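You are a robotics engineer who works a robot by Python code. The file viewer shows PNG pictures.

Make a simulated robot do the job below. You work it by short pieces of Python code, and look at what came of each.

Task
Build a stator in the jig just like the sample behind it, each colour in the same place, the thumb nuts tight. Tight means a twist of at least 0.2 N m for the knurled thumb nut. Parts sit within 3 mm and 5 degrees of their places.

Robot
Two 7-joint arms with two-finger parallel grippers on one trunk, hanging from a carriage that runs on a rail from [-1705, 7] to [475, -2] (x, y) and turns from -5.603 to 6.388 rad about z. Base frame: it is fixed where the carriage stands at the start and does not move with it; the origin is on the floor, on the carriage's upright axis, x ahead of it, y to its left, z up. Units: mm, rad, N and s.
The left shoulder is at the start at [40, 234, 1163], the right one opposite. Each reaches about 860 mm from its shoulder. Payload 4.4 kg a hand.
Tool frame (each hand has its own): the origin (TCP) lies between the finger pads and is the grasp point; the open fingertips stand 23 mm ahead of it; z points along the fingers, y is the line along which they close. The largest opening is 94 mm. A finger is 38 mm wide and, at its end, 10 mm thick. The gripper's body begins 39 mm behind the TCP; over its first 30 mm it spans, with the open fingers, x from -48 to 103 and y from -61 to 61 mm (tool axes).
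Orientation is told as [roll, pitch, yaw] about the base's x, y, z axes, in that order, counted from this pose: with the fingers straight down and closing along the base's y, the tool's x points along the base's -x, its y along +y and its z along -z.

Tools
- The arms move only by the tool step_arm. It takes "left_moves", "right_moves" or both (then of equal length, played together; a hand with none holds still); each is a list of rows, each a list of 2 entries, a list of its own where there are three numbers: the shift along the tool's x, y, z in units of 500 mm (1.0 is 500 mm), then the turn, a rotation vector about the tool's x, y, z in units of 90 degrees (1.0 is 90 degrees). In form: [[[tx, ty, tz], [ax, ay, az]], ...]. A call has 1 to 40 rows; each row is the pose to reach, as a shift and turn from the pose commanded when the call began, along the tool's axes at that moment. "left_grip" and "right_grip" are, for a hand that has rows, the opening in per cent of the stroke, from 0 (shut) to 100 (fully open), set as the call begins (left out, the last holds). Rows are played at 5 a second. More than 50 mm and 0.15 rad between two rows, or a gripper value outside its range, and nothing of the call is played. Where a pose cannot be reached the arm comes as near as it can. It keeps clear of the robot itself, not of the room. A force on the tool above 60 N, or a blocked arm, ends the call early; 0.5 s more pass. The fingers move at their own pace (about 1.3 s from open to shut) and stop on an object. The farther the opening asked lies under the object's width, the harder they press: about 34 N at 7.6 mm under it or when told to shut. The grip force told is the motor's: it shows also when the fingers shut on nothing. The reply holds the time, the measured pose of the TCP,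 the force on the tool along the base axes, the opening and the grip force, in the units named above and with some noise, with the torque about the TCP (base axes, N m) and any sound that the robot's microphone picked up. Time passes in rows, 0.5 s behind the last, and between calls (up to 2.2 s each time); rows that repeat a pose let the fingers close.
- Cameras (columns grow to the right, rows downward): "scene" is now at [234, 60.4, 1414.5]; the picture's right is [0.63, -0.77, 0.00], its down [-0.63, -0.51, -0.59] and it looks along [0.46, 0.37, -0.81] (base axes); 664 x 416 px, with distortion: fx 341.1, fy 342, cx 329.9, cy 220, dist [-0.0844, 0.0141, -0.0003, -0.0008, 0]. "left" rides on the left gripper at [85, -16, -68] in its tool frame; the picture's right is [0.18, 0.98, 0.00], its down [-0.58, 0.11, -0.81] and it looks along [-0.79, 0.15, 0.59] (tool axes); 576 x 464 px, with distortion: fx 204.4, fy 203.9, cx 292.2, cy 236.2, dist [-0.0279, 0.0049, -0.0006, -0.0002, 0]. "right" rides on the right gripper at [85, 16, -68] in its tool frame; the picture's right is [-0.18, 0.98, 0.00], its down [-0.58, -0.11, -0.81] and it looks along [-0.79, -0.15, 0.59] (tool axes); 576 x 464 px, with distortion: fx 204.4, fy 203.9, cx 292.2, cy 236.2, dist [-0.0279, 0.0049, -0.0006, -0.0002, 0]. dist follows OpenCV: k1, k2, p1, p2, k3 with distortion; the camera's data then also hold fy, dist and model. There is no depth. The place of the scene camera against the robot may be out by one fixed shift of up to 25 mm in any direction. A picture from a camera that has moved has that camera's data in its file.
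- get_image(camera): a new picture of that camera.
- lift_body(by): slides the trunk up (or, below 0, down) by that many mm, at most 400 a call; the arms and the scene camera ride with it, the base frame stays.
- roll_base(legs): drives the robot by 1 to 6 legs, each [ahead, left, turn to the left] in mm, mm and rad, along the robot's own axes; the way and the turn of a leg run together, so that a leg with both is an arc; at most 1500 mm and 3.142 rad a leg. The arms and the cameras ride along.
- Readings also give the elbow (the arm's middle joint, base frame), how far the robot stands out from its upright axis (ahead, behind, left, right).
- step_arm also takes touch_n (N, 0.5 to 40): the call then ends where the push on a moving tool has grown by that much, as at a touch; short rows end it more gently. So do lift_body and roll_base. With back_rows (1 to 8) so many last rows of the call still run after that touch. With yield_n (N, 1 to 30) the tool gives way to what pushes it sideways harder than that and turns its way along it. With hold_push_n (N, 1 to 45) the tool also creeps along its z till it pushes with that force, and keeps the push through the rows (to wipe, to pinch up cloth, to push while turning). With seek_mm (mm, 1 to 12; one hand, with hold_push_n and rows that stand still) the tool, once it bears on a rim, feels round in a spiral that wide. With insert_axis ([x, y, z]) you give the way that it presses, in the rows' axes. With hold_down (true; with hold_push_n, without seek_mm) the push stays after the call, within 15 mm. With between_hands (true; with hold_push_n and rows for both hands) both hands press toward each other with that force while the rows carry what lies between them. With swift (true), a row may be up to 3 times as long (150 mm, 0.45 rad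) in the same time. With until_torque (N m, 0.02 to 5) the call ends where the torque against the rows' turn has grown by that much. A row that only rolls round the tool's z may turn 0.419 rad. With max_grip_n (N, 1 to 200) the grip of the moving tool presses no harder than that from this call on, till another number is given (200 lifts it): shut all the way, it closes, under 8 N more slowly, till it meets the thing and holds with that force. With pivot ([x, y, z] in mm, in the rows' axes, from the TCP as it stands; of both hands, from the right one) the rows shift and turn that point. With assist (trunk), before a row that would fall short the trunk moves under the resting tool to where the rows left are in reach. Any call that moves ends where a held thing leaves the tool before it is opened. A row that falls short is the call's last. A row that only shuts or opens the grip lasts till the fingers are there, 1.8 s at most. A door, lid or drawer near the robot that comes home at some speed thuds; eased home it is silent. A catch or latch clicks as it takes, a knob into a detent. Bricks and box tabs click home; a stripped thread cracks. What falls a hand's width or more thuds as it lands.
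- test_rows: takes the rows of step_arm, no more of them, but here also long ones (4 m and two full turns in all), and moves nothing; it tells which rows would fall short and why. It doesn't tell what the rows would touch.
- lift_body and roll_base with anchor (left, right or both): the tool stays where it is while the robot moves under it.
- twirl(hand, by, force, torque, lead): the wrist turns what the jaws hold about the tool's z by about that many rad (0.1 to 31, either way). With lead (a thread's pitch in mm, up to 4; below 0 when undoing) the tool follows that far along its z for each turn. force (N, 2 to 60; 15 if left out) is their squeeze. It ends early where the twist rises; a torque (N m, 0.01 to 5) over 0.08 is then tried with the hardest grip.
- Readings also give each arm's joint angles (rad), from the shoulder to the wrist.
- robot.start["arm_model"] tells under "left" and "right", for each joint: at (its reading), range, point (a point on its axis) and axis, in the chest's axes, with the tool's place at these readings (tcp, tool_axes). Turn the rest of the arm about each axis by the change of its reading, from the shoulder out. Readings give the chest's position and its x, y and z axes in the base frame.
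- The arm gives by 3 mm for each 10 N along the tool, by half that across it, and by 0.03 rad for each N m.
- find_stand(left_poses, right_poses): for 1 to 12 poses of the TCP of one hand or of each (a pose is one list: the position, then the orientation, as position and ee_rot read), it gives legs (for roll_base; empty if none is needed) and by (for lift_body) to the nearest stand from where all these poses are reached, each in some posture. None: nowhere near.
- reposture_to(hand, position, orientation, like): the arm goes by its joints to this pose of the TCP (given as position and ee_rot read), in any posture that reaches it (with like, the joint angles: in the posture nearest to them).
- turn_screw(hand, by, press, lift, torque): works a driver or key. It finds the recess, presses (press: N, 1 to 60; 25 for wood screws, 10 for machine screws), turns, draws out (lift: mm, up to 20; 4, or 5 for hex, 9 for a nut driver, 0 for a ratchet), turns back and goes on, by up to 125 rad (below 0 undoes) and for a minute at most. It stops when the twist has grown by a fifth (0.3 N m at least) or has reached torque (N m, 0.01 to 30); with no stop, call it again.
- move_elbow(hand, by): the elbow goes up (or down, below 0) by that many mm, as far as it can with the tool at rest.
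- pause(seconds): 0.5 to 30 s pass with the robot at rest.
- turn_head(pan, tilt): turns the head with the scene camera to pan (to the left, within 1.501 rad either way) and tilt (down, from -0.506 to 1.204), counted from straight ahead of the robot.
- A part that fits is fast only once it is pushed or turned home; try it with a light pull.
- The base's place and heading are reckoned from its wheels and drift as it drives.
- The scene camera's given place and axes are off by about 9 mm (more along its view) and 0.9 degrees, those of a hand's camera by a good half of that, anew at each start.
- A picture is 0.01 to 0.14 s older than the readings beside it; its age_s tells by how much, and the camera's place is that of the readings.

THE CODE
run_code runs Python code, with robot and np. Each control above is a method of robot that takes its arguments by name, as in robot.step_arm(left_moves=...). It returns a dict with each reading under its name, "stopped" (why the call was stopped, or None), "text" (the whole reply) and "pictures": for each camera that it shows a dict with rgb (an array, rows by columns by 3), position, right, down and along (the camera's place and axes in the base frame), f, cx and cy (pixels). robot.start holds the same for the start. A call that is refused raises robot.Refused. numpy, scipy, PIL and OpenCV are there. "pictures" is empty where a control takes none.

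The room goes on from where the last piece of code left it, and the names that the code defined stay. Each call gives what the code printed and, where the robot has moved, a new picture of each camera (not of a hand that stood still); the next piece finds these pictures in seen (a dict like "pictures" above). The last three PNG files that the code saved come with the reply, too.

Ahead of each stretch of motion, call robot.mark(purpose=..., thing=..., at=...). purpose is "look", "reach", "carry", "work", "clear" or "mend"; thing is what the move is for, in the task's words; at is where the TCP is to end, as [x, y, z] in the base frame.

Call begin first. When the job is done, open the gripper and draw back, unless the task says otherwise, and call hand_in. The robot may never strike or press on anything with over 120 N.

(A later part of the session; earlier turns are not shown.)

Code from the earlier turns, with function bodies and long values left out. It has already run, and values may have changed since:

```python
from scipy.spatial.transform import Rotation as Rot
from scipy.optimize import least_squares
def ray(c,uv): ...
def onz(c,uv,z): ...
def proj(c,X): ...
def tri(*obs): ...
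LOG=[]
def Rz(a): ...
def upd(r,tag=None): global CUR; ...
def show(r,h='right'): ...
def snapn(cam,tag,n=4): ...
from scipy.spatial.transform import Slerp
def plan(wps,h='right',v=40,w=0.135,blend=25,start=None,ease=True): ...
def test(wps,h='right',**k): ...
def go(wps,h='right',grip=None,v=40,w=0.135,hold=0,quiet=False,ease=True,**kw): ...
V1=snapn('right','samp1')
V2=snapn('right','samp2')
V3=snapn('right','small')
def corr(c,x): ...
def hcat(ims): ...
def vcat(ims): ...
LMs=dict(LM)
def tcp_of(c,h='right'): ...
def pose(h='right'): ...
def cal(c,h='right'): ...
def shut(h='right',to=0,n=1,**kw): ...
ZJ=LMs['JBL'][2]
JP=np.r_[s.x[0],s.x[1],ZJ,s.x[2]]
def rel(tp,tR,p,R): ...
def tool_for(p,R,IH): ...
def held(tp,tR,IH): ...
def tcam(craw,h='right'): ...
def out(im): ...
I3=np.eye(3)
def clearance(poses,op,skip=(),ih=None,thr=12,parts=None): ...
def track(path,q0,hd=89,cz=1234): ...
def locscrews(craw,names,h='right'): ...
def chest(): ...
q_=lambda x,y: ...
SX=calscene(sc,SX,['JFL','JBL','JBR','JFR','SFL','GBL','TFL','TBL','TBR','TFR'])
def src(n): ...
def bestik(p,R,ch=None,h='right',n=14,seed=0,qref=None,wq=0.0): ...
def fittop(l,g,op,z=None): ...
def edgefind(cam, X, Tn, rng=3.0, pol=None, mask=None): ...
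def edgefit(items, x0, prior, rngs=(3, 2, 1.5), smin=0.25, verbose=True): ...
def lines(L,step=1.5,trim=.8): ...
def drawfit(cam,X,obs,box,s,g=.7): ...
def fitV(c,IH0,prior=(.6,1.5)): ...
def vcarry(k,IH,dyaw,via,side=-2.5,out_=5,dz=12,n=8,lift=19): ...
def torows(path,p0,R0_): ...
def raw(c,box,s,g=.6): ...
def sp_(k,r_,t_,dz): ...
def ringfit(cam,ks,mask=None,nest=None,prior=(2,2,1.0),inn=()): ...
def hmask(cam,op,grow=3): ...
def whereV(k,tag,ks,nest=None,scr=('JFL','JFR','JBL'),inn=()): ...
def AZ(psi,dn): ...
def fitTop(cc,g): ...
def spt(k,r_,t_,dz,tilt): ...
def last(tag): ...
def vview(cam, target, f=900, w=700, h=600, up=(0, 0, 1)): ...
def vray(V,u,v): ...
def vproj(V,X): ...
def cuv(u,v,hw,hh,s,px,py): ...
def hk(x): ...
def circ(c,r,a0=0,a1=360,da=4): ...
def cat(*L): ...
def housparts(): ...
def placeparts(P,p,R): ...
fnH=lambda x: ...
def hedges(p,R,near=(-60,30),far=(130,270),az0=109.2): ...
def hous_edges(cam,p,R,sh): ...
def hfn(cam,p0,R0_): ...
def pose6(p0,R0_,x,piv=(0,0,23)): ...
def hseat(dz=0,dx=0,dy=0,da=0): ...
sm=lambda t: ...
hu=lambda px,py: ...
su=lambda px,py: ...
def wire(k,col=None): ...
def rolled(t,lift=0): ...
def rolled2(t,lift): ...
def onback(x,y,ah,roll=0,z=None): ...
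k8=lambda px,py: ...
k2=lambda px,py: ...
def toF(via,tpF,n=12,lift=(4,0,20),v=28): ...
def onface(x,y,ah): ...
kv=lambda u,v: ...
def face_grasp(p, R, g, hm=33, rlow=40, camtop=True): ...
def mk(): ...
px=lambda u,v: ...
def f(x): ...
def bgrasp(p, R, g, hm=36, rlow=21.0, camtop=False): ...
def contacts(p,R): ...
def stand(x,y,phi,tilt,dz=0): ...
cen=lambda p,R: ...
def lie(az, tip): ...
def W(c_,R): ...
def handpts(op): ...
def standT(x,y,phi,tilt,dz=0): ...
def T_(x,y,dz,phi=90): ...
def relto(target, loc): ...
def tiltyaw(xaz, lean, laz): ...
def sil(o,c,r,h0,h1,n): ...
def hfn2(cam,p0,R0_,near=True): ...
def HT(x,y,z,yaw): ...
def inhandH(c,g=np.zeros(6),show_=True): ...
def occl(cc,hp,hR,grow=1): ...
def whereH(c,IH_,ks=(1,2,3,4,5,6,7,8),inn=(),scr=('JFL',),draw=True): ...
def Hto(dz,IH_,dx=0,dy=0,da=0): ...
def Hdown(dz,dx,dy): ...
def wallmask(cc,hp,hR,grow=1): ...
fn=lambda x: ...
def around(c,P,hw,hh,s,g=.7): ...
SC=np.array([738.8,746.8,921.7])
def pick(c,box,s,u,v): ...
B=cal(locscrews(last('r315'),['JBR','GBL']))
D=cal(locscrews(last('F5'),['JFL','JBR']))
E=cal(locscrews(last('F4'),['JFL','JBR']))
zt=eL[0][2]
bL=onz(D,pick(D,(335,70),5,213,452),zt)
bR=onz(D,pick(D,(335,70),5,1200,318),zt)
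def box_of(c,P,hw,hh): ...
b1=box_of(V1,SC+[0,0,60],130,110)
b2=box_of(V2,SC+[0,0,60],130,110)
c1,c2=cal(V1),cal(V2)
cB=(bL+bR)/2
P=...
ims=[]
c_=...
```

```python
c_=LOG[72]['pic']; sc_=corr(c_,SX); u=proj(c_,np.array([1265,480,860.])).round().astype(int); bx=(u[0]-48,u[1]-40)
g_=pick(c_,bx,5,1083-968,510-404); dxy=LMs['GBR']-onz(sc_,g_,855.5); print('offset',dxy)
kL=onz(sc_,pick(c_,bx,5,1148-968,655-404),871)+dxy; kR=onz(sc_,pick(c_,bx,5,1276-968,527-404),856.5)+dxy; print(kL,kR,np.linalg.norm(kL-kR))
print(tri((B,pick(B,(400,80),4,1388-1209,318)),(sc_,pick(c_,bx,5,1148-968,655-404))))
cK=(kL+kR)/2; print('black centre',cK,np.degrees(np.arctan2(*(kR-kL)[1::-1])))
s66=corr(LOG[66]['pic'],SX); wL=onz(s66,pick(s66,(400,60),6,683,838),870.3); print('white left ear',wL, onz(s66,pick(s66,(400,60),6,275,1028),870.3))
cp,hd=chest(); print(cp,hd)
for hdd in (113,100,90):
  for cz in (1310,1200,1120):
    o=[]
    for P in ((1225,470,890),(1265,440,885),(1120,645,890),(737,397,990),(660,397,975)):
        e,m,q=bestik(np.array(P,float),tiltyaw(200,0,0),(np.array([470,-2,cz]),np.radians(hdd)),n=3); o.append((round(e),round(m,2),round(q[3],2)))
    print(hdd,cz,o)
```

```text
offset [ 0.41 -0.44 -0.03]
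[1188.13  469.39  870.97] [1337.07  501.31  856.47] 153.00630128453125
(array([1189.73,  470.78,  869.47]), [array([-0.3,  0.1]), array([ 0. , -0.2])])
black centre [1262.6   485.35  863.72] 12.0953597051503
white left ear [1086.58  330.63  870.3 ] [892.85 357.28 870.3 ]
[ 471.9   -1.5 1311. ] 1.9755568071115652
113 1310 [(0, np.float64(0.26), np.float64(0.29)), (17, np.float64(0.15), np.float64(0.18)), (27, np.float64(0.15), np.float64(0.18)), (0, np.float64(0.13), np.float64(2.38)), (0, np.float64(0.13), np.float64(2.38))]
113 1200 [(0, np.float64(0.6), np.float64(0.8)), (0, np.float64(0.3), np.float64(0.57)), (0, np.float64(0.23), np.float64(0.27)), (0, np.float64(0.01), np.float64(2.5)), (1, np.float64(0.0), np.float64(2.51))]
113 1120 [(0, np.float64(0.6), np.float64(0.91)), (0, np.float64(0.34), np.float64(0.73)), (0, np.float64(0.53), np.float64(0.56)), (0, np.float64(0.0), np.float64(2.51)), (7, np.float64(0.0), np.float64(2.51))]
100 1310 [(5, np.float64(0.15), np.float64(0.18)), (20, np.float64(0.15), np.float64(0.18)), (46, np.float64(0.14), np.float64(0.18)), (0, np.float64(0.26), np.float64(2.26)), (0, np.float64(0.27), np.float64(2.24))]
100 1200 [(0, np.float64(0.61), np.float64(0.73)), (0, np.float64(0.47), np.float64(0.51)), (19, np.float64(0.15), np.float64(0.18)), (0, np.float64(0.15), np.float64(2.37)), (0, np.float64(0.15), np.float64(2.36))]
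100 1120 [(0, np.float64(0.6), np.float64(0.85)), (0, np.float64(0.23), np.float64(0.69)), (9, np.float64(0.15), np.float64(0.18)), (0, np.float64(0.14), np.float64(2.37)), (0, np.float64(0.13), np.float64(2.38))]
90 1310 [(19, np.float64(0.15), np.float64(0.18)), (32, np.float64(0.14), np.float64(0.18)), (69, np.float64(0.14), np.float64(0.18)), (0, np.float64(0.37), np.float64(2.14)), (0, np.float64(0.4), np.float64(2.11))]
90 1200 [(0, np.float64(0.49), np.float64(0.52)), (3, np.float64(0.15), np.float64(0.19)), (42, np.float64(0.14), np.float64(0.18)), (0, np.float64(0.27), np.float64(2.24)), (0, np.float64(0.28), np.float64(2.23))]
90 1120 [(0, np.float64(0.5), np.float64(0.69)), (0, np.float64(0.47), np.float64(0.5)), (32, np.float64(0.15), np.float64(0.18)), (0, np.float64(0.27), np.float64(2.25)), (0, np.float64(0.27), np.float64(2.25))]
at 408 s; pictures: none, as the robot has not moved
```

```python
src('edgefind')
P4=cal(last('pre4R12')); P3=cal(last('pre3R12'))
out(hcat([raw(P4,(200,0,310,80),9,.7),raw(P4,(0,0,190,170),4,.7)]))
def stripes(p,R,r1,r2,a0=0,a1=360,da=4):
    X,T=cat(circ([0,0,0],r1,a0,a1,da),circ([0,0,0],r2,a0,a1,da)); return X@R.T+p,T@R.T
def inimg(cam,op):
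    m=hmask(cam,op); m[:3]=True; m[-3:]=True; m[:,:3]=True; m[:,-3:]=True; return m
cB=np.array([971.4,358.1,870.2])
def mk(i): return lambda x:stripes(cB+x[:3]+x[5+3*i:8+3*i],I3,x[3],x[4])
cams=[D,E,P3,P4]
x,obs=edgefit([(cm,mk(i),inimg(cm,40)) for i,cm in enumerate(cams)],np.r_[0,0,0,43,47.7,np.zeros(12)],np.r_[2,2,2,2,2,[.6]*12],rngs=(2,1.5,1.2))
out(hcat([drawfit(D,mk(0)(x)[0],obs[0],(395,110,576,200),5),drawfit(P4,mk(3)(x)[0],obs[3],(0,0,190,170),4)]))
```

```text
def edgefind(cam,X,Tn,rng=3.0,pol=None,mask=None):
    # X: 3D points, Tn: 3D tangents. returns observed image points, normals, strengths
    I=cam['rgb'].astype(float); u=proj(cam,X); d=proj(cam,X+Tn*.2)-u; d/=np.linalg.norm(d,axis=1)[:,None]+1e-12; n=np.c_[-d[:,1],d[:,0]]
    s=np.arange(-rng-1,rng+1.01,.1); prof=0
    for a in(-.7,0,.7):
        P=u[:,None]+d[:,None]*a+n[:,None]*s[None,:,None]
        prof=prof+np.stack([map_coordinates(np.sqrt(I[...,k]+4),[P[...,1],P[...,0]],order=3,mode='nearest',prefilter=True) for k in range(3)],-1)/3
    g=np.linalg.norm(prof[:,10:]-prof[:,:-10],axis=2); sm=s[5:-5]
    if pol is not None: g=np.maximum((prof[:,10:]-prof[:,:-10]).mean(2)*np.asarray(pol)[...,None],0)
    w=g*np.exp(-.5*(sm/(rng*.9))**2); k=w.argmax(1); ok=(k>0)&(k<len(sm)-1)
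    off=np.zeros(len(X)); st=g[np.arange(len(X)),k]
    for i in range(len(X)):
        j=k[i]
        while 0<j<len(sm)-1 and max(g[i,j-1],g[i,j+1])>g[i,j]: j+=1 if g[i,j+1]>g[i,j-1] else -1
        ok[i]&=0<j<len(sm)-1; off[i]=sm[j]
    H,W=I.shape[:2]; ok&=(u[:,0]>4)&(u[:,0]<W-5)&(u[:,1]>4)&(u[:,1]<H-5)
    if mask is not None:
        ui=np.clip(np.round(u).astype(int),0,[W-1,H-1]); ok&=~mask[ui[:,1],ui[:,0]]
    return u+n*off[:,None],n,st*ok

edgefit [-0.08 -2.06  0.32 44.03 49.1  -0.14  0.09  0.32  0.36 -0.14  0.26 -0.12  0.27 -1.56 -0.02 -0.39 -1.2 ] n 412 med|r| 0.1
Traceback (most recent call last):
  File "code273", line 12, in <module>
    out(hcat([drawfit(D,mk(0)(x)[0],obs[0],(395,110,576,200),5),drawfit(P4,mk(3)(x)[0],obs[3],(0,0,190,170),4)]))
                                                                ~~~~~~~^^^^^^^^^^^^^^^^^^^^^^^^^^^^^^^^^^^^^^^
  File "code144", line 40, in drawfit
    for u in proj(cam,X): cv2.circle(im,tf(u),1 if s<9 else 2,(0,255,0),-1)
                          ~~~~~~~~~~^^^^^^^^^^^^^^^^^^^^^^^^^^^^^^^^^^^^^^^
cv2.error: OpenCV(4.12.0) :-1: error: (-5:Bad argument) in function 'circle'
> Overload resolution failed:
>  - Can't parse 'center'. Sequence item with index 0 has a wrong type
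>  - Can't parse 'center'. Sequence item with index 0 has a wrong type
at 408 s; pictures: o172.png
```

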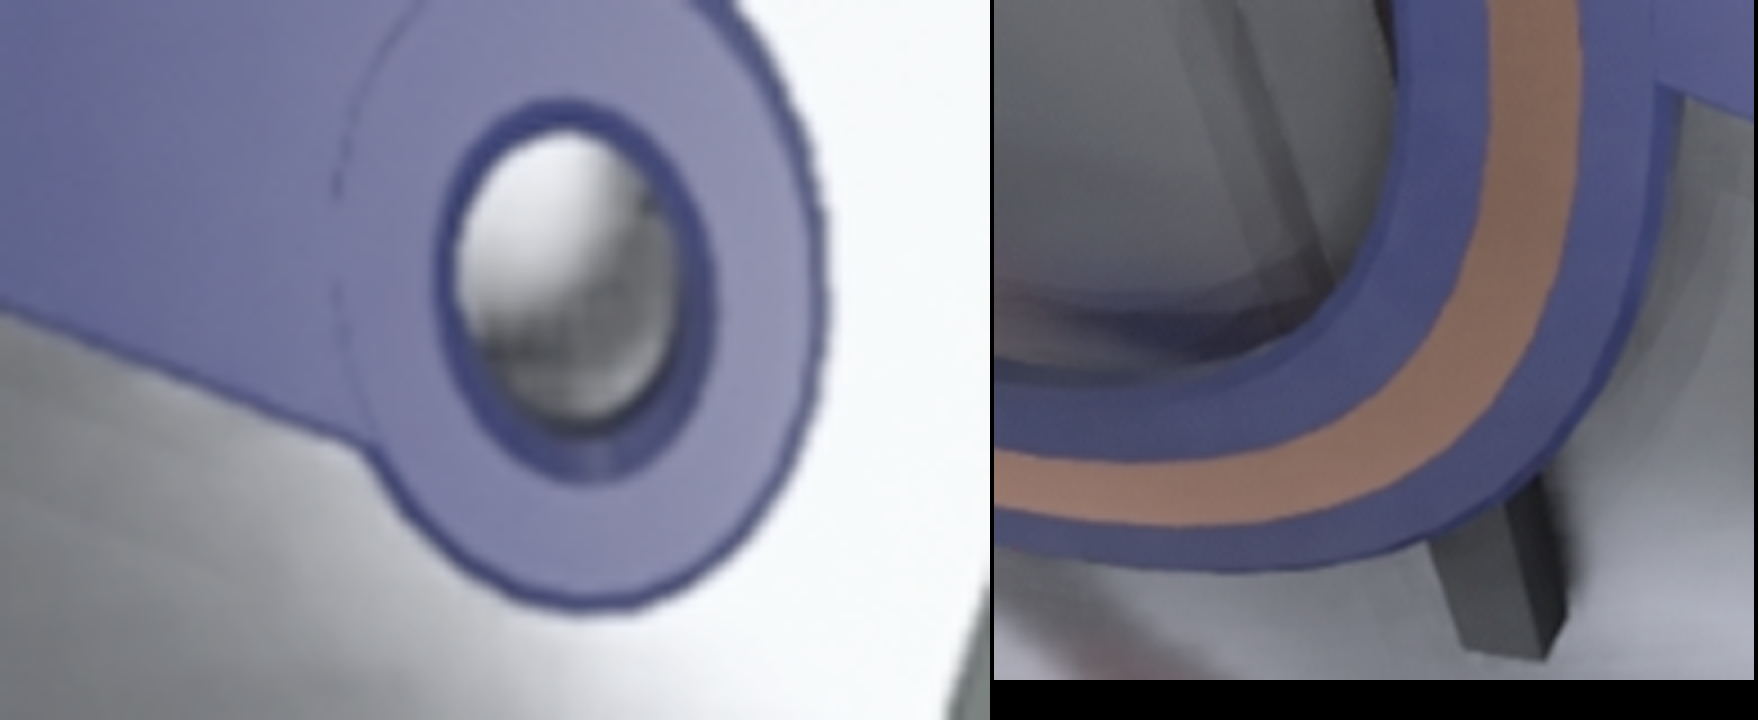

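```python
_df=drawfit
def drawfit(cam,X,obs,box,s,g=.7):
    d=(X-np.array(cam['position']))@np.array(cam['along']); u=proj(cam,X); k=(d>5)&(np.abs(u)<2000).all(1)
    return _df(cam,X[k],None if obs is None else tuple(o[k] for o in obs),box,s,g)
cB4=cB+x[:3]+x[14:17]; zt4=cB4[2]; print(cB4)
def fitcirc(cam,uvs,z):
    P=np.array([onz(cam,u,z) for u in uvs])[:,:2]; s=least_squares(lambda c:np.linalg.norm(P-c[:2],axis=1)-c[2],np.r_[P.mean(0),3]); return s.x.round(2)
pk=lambda L:[pick(P4,(200,0),9,*u) for u in L]
print('chamfer rim',fitcirc(P4,pk([(432,270),(565,98),(717,300),(590,485),(470,150),(680,430)]),zt4))
for dz in (1,5): print('hole',dz,fitcirc(P4,pk([(456,270),(565,128),(680,290),(585,432),(485,165),(655,395)]),zt4-dz))
print('ear top',fitcirc(P4,pk([(335,280),(812,300),(590,594),(380,50),(720,30),(740,510)]),zt4),'ear sil',fitcirc(P4,pk([(828,300),(590,612),(750,20),(755,520),(420,525)]),zt4-1))
pk2=lambda u:pick(P4,(0,0),4,u[0]-994,u[1])
for nm,L,z in (('in',[(1397,60),(1375,215),(1290,335),(1120,370)],zt4-1),('out',[(1670,150),(1620,360),(1480,520),(1230,572)],zt4-1),('s1',[(1490,60),(1460,280),(1300,440),(1130,462)],zt4),('s2',[(1582,100),(1530,340),(1350,500),(1170,526)],zt4)):
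    print(nm,[np.linalg.norm((onz(P4,pk2(u),z)-cB4)[:2]).round(1) for u in L])
```

```text
[971.3  355.66 869.31]
chamfer rim [892.54 356.61   4.56]
hole 1 [892.73 356.45   3.65]
hole 5 [892.38 356.94   3.82]
ear top [892.55 356.51   7.62] ear sil [892.57 356.5    8.38]
in [np.float64(39.0), np.float64(39.0), np.float64(39.0), np.float64(37.8)]
out [np.float64(54.3), np.float64(54.3), np.float64(54.4), np.float64(54.0)]
s1 [np.float64(44.2), np.float64(44.3), np.float64(44.2), np.float64(43.9)]
s2 [np.float64(49.2), np.float64(49.1), np.float64(49.1), np.float64(49.2)]
at 408 s; pictures: none, as the robot has not moved
```

```python
def ringgrip(p,R,ang,side,dz=17.6):
    # band pinch at angle ang; camera toward +tangent (side=1) or -tangent; p is the centre of the ring's top face; fingertips 23-dz below the top
    a=np.radians(ang); er=R@[np.cos(a),np.sin(a),0]; et=R@[-np.sin(a),np.cos(a),0]; x=side*et; z=-R[:,2]
    return p+er*44.03+R[:,2]*dz,np.c_[x,np.cross(z,x),z]
K0=(np.array([1263.5,485.8,863.3]),Rz(np.radians(12))@Rot.from_euler('y',5.2,degrees=True).as_matrix())
gK=ringgrip(*K0,225,-1); print(gK)
p0,R0_=pose(); preK=(gK[0]+[0,0,38+105],gK[1])
sl=Slerp([0,1],Rot.from_matrix([R0_,gK[1]]))
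wps=[(p0+[0,0,45],R0_,12),(np.array([720,440,1025.]),sl(.1).as_matrix(),35),(np.array([950,460,1040.]),sl(.55).as_matrix(),48),(*preK,40)]
path=plan(wps); print(len(path)); clearance(path[3:],32)
print(track(path,CUR['right_joint angles'],hd=np.degrees(1.975),cz=chest()[0][2]).round(2)[::2]); r=test(wps)
q=track(path,CUR['right_joint angles'],hd=np.degrees(1.975),cz=chest()[0][2])[-1,:7]
print(track([gK],q,hd=113.2,cz=1206).round(2))
```

```text
(array([1241.21,  449.23,  883.65]), array([[-0.84,  0.54, -0.09],
       [ 0.55,  0.84, -0.02],
       [ 0.06, -0.06, -1.  ]]))
20
{('finger', 'housing'): (11.9, 0)}
[[   1.23    1.3    -1.94    2.33   -2.15    1.15    1.58    0.   1258.37]
 [   1.28    1.33   -1.92    2.37   -2.1     1.19    1.56    0.   1266.79]
 [   1.33    1.4    -1.89    2.39   -2.03    1.23    1.46    0.01 1279.17]
 [   1.39    1.57   -1.84    2.32   -1.88    1.23    1.1     0.01 1297.4 ]
 [   1.39    1.78   -1.81    2.21   -1.78    1.19    0.58    0.02 1312.23]
 [   1.4     1.92   -1.8     2.02   -1.65    1.17    0.04    0.02 1320.87]
 [   1.42    1.97   -1.81    1.81   -1.54    1.18   -0.41    0.01 1321.82]
 [   1.45    1.98   -1.85    1.56   -1.44    1.19   -0.8     0.02 1316.91]
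 [   1.51    1.93   -1.92    1.25   -1.34    1.23   -1.2     0.02 1306.76]
 [   1.62    1.79   -2.11    0.8    -1.16    1.28   -1.64    0.06 1292.33]]
20 rows: every row is in reach
[[   1.51    1.61   -2.57    0.59   -0.56    1.15   -1.9     0.42 1179.7 ]]
at 408 s; pictures: scene
```

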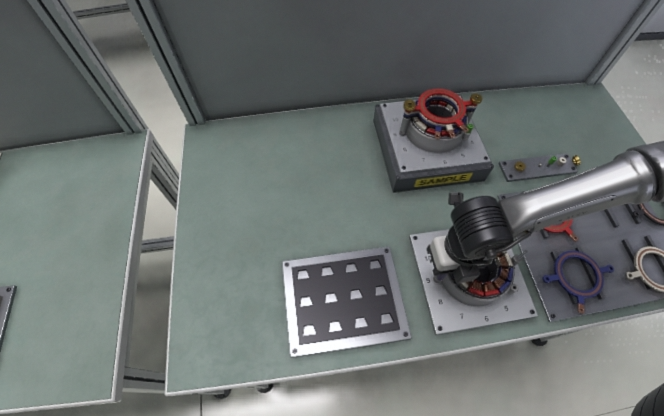

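```python
robot.mark(purpose='reach',thing='black bus ring',at=gK[0].tolist())
r=go(wps,grip=32); print(r['right_elbow'],r['chest position'])
r=upd(robot.lift_body(by=-100)); show(r); print(r['right_elbow'],r['chest position'])
c=snapn('right','Kpre',6); cc=cal(c)
out(drawfit(cc,stripes(*K0,44,49.1)[0],None,(150,0,576,300),3.5))
```

```text
t 411.9 stop None p [1242.4, 448.5, 1028.2] rot [-0.065, 0.061, -0.582] F [0.0, 0.4, 0.3] T [0.02, 0.01, -0.01] open 32.2 0.1 q [1.569, 1.749, -2.147, 0.71, -1.058, 1.279, -1.728]
   ["right joints allow a turn about the tool's z of: [4.712, -1.222]"]
[1031.4, 237.6, 1294.4] [471.1, -2.1, 1310.0]
t 413.8 stop None p [1240.3, 447.4, 928.6] rot [-0.062, 0.059, -0.583] F [0.8, -0.3, 0.4] T [0.0, 0.0, -0.02] open 32.2 0.2 q [1.67, 1.752, -2.218, 0.705, -1.096, 1.283, -1.721]
[1030.7, 235.2, 1191.7] [471.3, -2.4, 1215.6]
at 414 s; pictures: scene, right, left, o173.png
```

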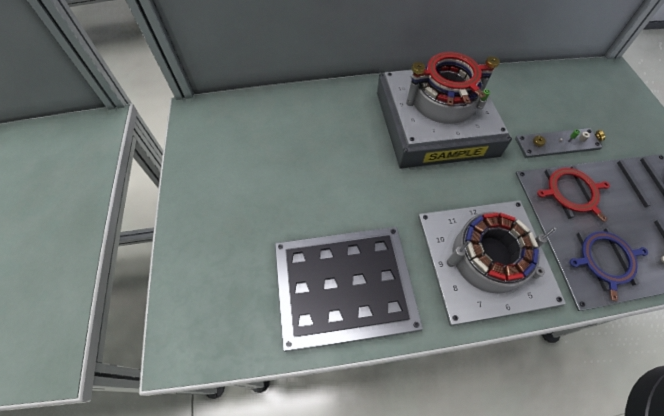

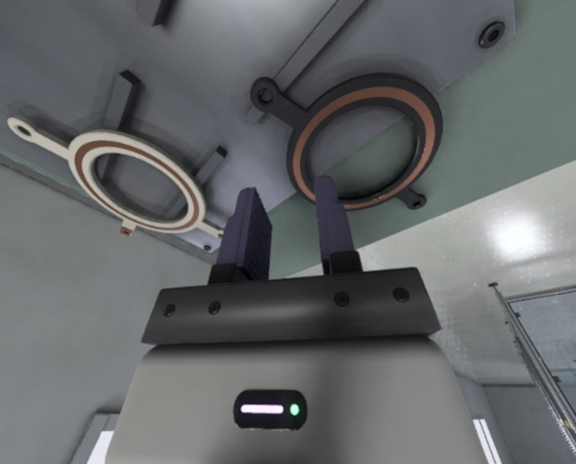

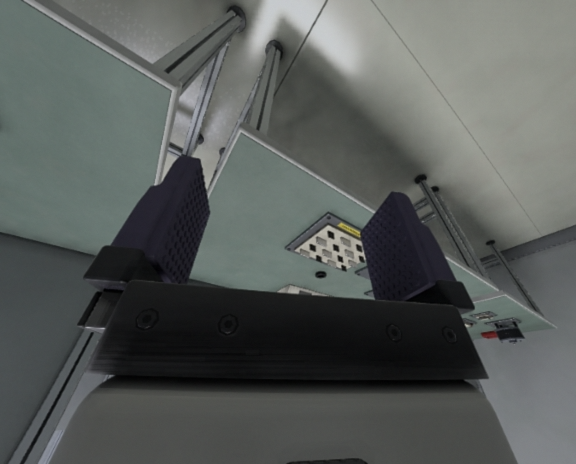

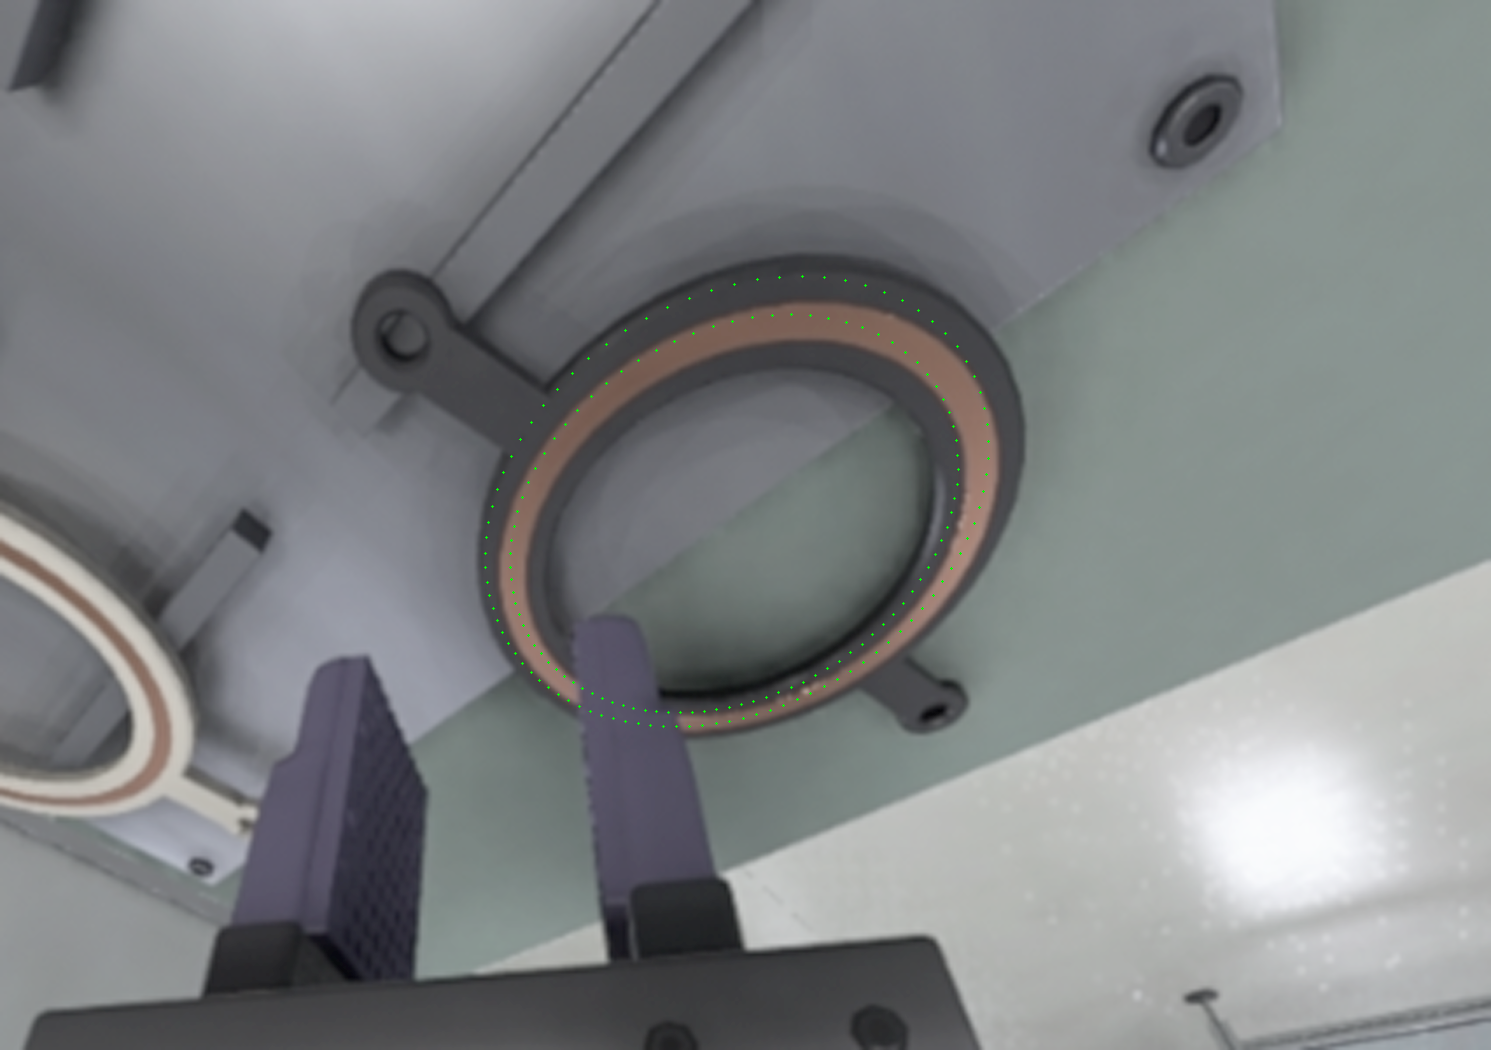

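```python
TH=6.0
def ring_edges(cam,p,R,term=None):
    o=R.T@(np.array(cam['position'])-p); L=[circ([0,0,0],44.05,0,360,4),circ([0,0,0],49.1,0,360,4)]
    for s in (1,-1):
        c0=np.array([77.83*s,0,0]); X,T=circ(c0,8.25,-125+(180 if s<0 else 0),125+(180 if s<0 else 0),12)
        n=(X-c0)/8.25; X[:,2]=np.where(((o-X)*n).sum(1)>0,-TH+.8,-.8); L+=[(X,T)]
        for t in (1,-1):
            Xa=np.array([[s*x_,t*6.1,-TH+.4 if (o[1]-t*6.1)*t>0 else -.4] for x_ in np.arange(58,70,2.)]); L+=[(Xa,np.tile([1.,0,0],(len(Xa),1)))]
    return cat(*L)
def fitring(cam,g,op,prior=(3,3,3,3,3,3),pts=None,s=3.5,rngs=(3,2,1.2),extra=None):
    P=lambda x:pose6(*g,x,piv=(0,0,0)); x=np.zeros(6)
    if pts:
        def f(x):
            p,R=P(x); e=[]
            for kind,u in pts:
                if kind in(1,-1): e+=list(proj(cam,p+R@[77.83*kind,0,0])-u)
                else:
                    d=R.T@ray(cam,u); o=R.T@(np.array(cam['position'])-p); Q=o-d*o[2]/d[2]; e.append((np.hypot(*Q[:2])-kind)*1.5)
            return np.r_[e,x/np.array(prior)*.5]
        x=least_squares(f,x).x
    X,T=ring_edges(cam,*P(x)); m=inimg(cam,op)
    if extra is not None: m|=extra
    def fn(x): p,R=P(x); return X@R.T+p,T@R.T
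    x,obs=edgefit([(cam,fn,m)],x,prior,rngs=rngs); u=proj(cam,fn(x)[0]); lo=np.maximum(u.min(0)-8,0).astype(int); hi=np.minimum(u.max(0)+8,[576,464]).astype(int)
    return P(x),drawfit(cam,fn(x)[0],obs[0],(*lo,*hi),s)
pk=lambda u,v:pick(cc,(150,0),3.5,u,v)
K1,im=fitring(cc,K0,32,pts=[(-1,pk(403,335)),(1,pk(935,708)),(49.1,pk(800,302)),(49.1,pk(998,460)),(49.1,pk(500,560)),(49.1,pk(720,735)),(44,pk(790,340)),(44,pk(965,470)),(44,pk(527,555))],s=6); out(im)
print(K1[0],np.degrees(Rot.from_matrix(K1[1]).as_euler('xyz')),'ears',K1[0]+K1[1]@[-77.8,0,0],K1[0]+K1[1]@[77.8,0,0]); locscrews(c,['GBR'])
gK=ringgrip(*K1,225,-1); print(gK[0],[ (gK[0]+gK[1]@[a,b,23]).round(1).tolist() for a in(-19,19) for b in(-26,26)])
```

```text
edgefit [ 4.22 -0.83 -0.1   1.51  0.72  0.14] n 220 med|r| 0.2
[1267.78  485.86  862.82] [ 1.53  5.91 12.15] ears [1192.12  469.56  870.83] [1343.43  502.15  854.8 ]
screws shift [ 0.94 -1.06  0.06] [ 0.01 -0.04]
[1245.84  448.82  882.7 ] [[1245.2, 416.8, 859.5], [1273.3, 460.4, 856.7], [1213.5, 437.4, 863.0], [1241.6, 481.1, 860.2]]
at 414 s; pictures: o174.png
```

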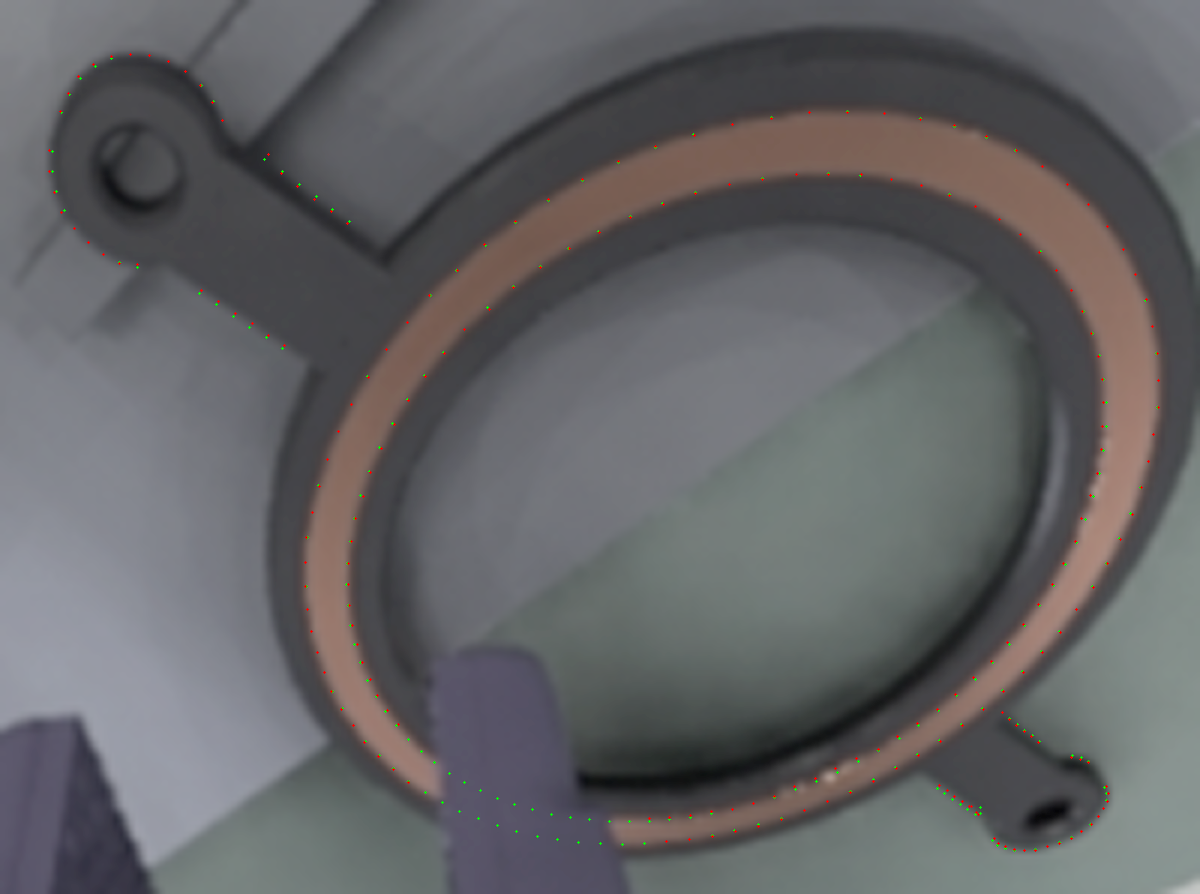

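```python
robot.mark(purpose='reach',thing='black bus ring',at=gK[0].tolist())
r=go([(gK[0]-gK[1][:,2]*16,gK[1],14),(*gK,6)]); print(r['right_elbow'],r['chest position'])
c=snapn('right','Kat',5); cc=cal(c); K2,im=fitring(cc,K1,32,prior=(2,2,2,1,1,1),s=4); out(im)
tp,tR=tcp_of(c); ih=rel(tp,tR,*K2); print(ih[0],np.degrees(Rot.from_matrix(rel(*gK,*K1)[1].T@ih[1]).as_rotvec()),'wanted',rel(*gK,*K1)[0])
```

```text
t 415.4 stop None p [1246.0, 449.4, 883.3] rot [-0.056, 0.09, -0.573] F [0.3, 0.0, -0.5] T [-0.01, 0.0, 0.0] open 32.2 0.0 q [1.168, 1.51, -2.58, 0.485, -0.122, 1.159, -2.053]
   ["right joints allow a turn about the tool's z of: [5.061, -0.873]"]
[1006.1, 298.1, 1171.2] [471.2, -1.0, 1213.1]
edgefit [-0.08  1.08  0.34 -0.11 -0.17  0.01] n 223 med|r| 0.2
[-0.33 44.4  16.94] [ 0.09 -0.11 -0.26] wanted [-0.   44.03 17.6 ]
at 415 s; pictures: scene, right, o175.png
```

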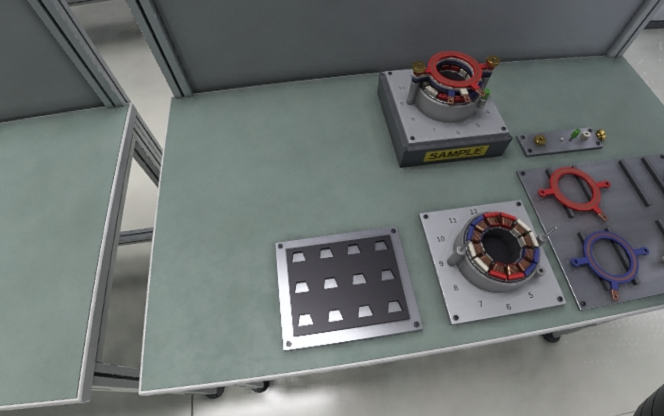

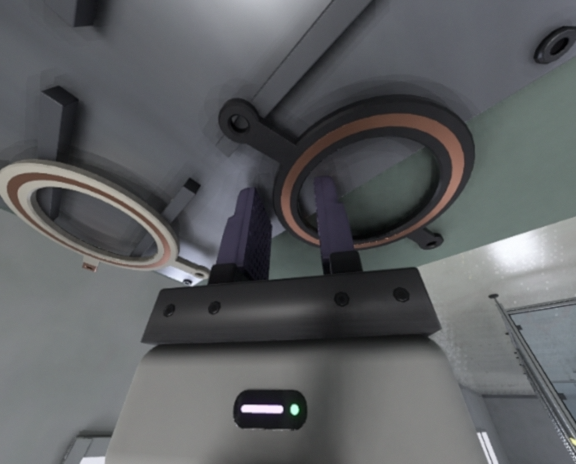

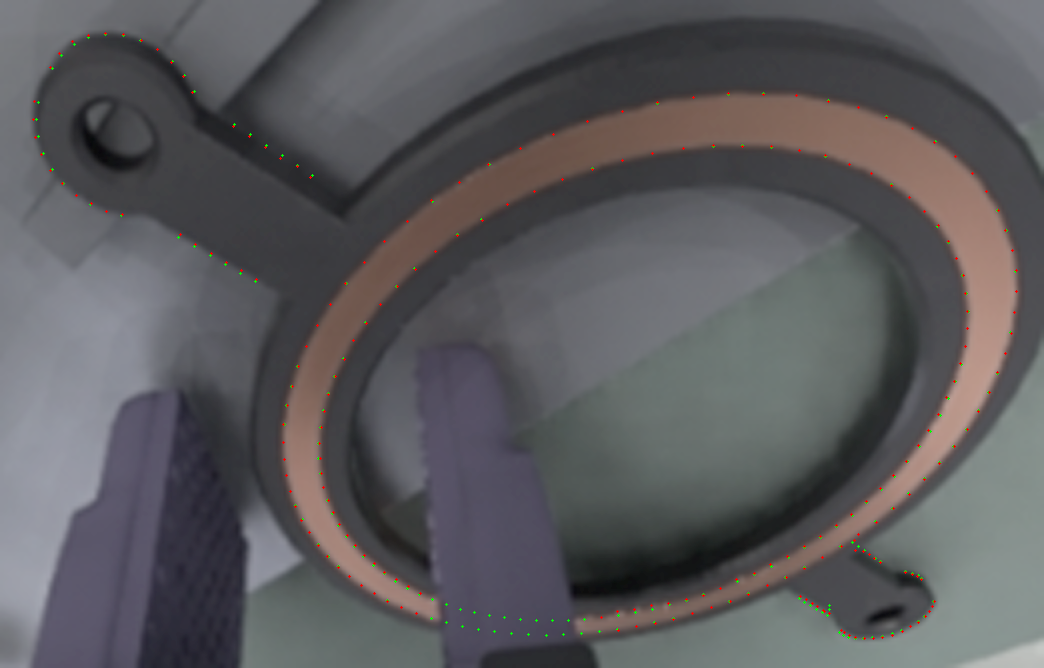

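```python
r=shut()
c=snapn('right','Kgrip',5); tp,tR=tcp_of(c); IHr,im0=fitring(tcam(c),rel(tp,tR,*K2),20,prior=(2,2,2,2,2,2),s=3); print(IHr[0])
robot.mark(purpose='carry',thing='black bus ring',at=tool_for(JP[:3]+[0,0,63.3],Rz(JP[3]),IHr)[0].tolist())
RT=lambda x,y,z,yaw,ih=None:tool_for(np.array([x,y,z],float),Rz(np.radians(yaw)),ih or IHr)
r=go([(tp+[-2,0,16],tR,6),(*RT(1235,490,889,9),14),(*RT(1165,495,890,4),22)]); print(r['right_elbow'])
c=snapn('right','Klow',5); IHr,im=fitring(tcam(c),IHr,20,prior=(2,2,2,2,2,2),s=3); out(hcat([im0,im])); print(IHr[0],held(*tcp_of(c),IHr))
```

```text
t 416.2 stop None p [1246.0, 449.5, 883.4] rot [-0.056, 0.09, -0.573] F [0.4, 0.0, 0.1] T [-0.01, 0.0, -0.02] open 18.8 33.8 q [1.169, 1.51, -2.58, 0.485, -0.124, 1.159, -2.051]
   ["right joints allow a turn about the tool's z of: [5.061, -0.873]"]
edgefit [ 0.37 -0.62  0.14  0.05  0.   -0.69] n 219 med|r| 0.2
[-1.02 43.97 16.96]
t 418.9 stop None p [1137.5, 459.6, 908.9] rot [-0.006, 0.007, -0.701] F [0.2, 0.4, -0.4] T [-0.04, 0.03, 0.01] open 18.7 33.9 q [1.114, 1.866, -1.799, 1.316, -1.216, 0.976, -1.145]
   ["right joints allow a turn about the tool's z of: [4.189, -1.92]"]
[1037.0, 200.6, 1243.5]
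edgefit [ 0.05  0.01 -0.16 -0.04  0.09 -0.07] n 220 med|r| 0.2
[-1.05 44.01 17.12] (array([1166.73,  494.11,  890.52]), array([[ 1.  , -0.07,  0.01],
       [ 0.07,  1.  , -0.  ],
       [-0.01,  0.  ,  1.  ]]))
at 419 s; pictures: scene, right, o176.png
```

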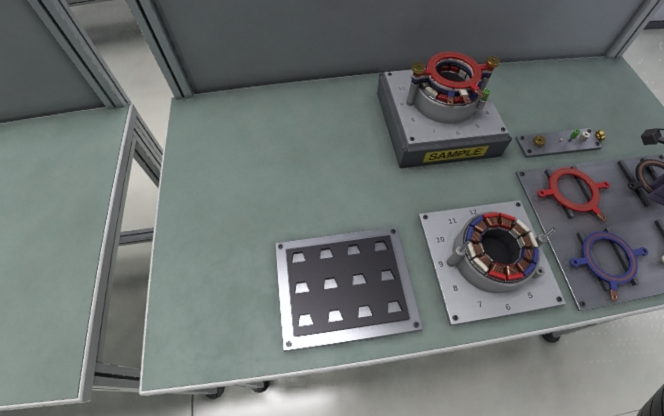

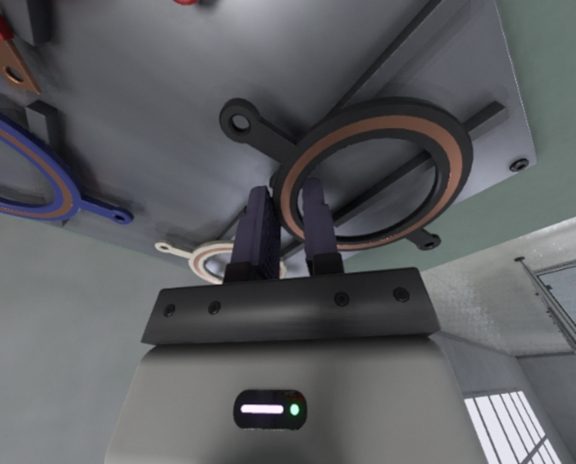

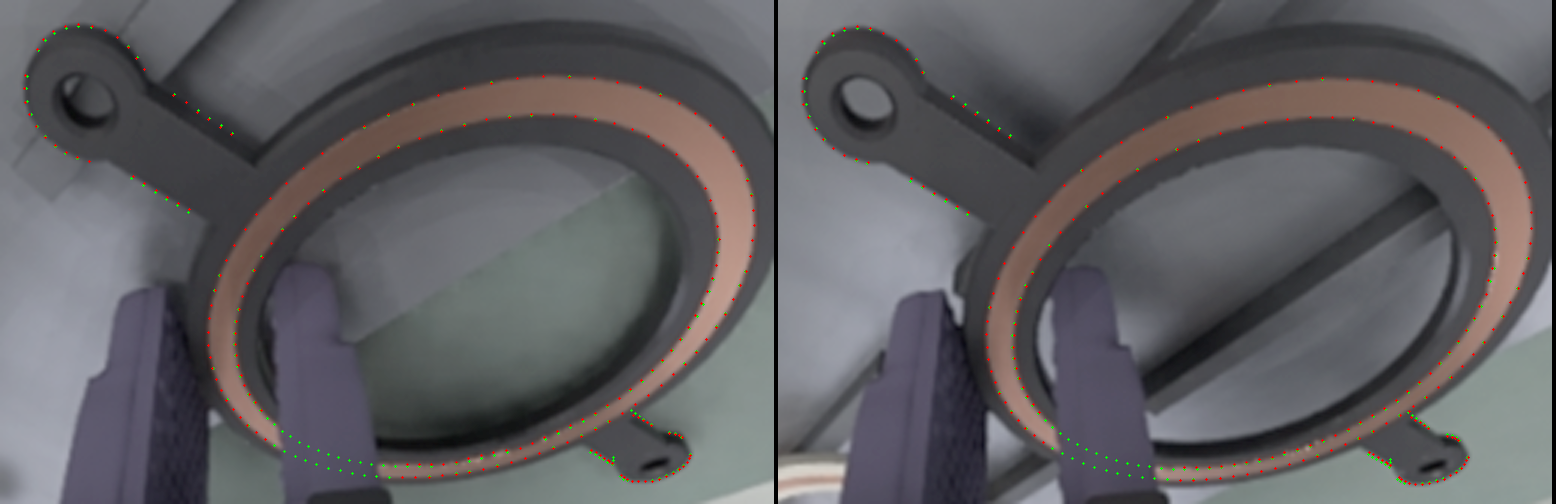

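```python
r=upd(robot.lift_body(by=105)); show(r); print(r['right_elbow'],r['chest position'])
c=snapn('right','Khigh',4); IHr,im=fitring(tcam(c),IHr,20,prior=(2,2,2,2,2,2),s=3); print(IHr[0],held(*tcp_of(c),IHr)[0])
ZS=ZJ+93.7
wps=[RT(1000,450,988,2),RT(830,405,982,0),(*RT(JP[0],JP[1],ZS+TH+9,np.degrees(JP[3])),20)]
path=plan(wps); print(len(path)); print(track(path,CUR['right_joint angles'],hd=113.2,cz=chest()[0][2]).round(2)[::2]); r_=test(wps)
```

```text
t 420.7 stop None p [1136.0, 461.3, 1011.9] rot [-0.006, 0.007, -0.701] F [1.1, -0.7, -0.8] T [-0.01, 0.02, 0.0] open 18.7 33.7 q [1.084, 1.868, -1.775, 1.323, -1.208, 0.974, -1.143]
[1038.5, 203.0, 1347.5] [470.2, -1.7, 1317.4]
edgefit [-0.    0.   -0.   -0.01  0.02 -0.01] n 221 med|r| 0.19
[-1.05 44.01 17.12] [1165.69  494.41  994.84]
15
[[   1.07    1.88   -1.77    1.38   -1.24    0.96   -1.09    0.01 1353.3 ]
 [   1.02    1.95   -1.72    1.69   -1.41    0.89   -0.79    0.02 1371.07]
 [   0.98    1.97   -1.69    1.95   -1.61    0.87   -0.45    0.02 1378.14]
 [   0.98    1.93   -1.69    2.17   -1.81    0.91   -0.11    0.02 1371.32]
 [   1.      1.83   -1.7     2.35   -1.99    0.99    0.23    0.02 1350.15]
 [   1.01    1.72   -1.7     2.42   -2.08    1.07    0.43    0.01 1326.46]
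 [   1.01    1.6    -1.7     2.45   -2.13    1.14    0.58    0.01 1303.08]
 [   1.01    1.52   -1.7     2.47   -2.15    1.19    0.67    0.   1287.55]]
15 rows: every row is in reach
at 421 s; pictures: scene, right, left
```

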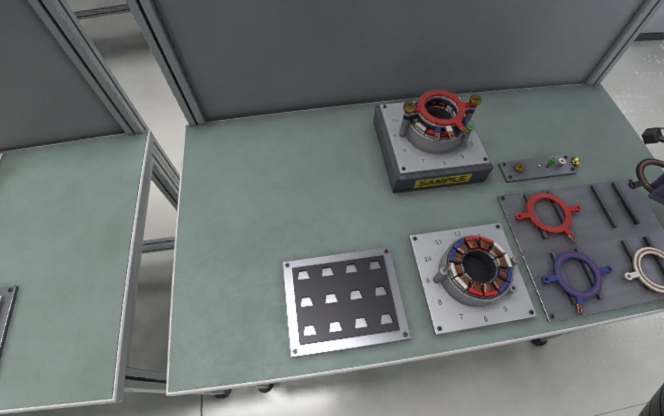

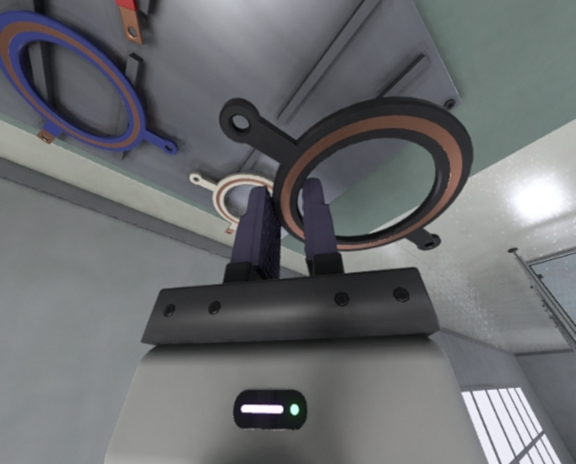

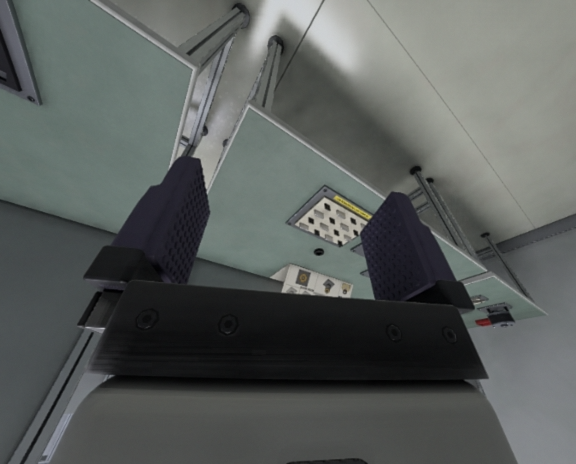

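```python
r=go(wps); print(r['right_elbow'],r['chest position'])
c=snapn('right','Kov',6); cc=cal(c); tp,tR=tcp_of(c); print(held(tp,tR,IHr)[0]-JP[:3])
def studX(dz=93.7): return np.vstack([circ(JP[:3]+hseat()[1]@[s*77.83,0,h],r_,0,360,15)[0] for s in(1,-1) for h,r_ in((dz,2.8),(57.2,7.9))])
out(drawfit(cc,studX(),None,(190,40,500,280),5))
```

```text
t 424.1 stop None p [705.3, 367.2, 987.9] rot [0.001, -0.005, -0.773] F [0.5, 0.1, -0.4] T [-0.03, 0.03, 0.02] open 18.7 34.4 q [0.929, 1.515, -1.607, 2.468, -2.149, 1.203, 0.672]
   ["right joints allow a turn about the tool's z of: [2.269, -3.665]"]
[998.6, 312.2, 1284.8] [470.4, -1.6, 1317.0]
[ -1.05  -0.46 109.86]
at 424 s; pictures: scene, right, o177.png
```

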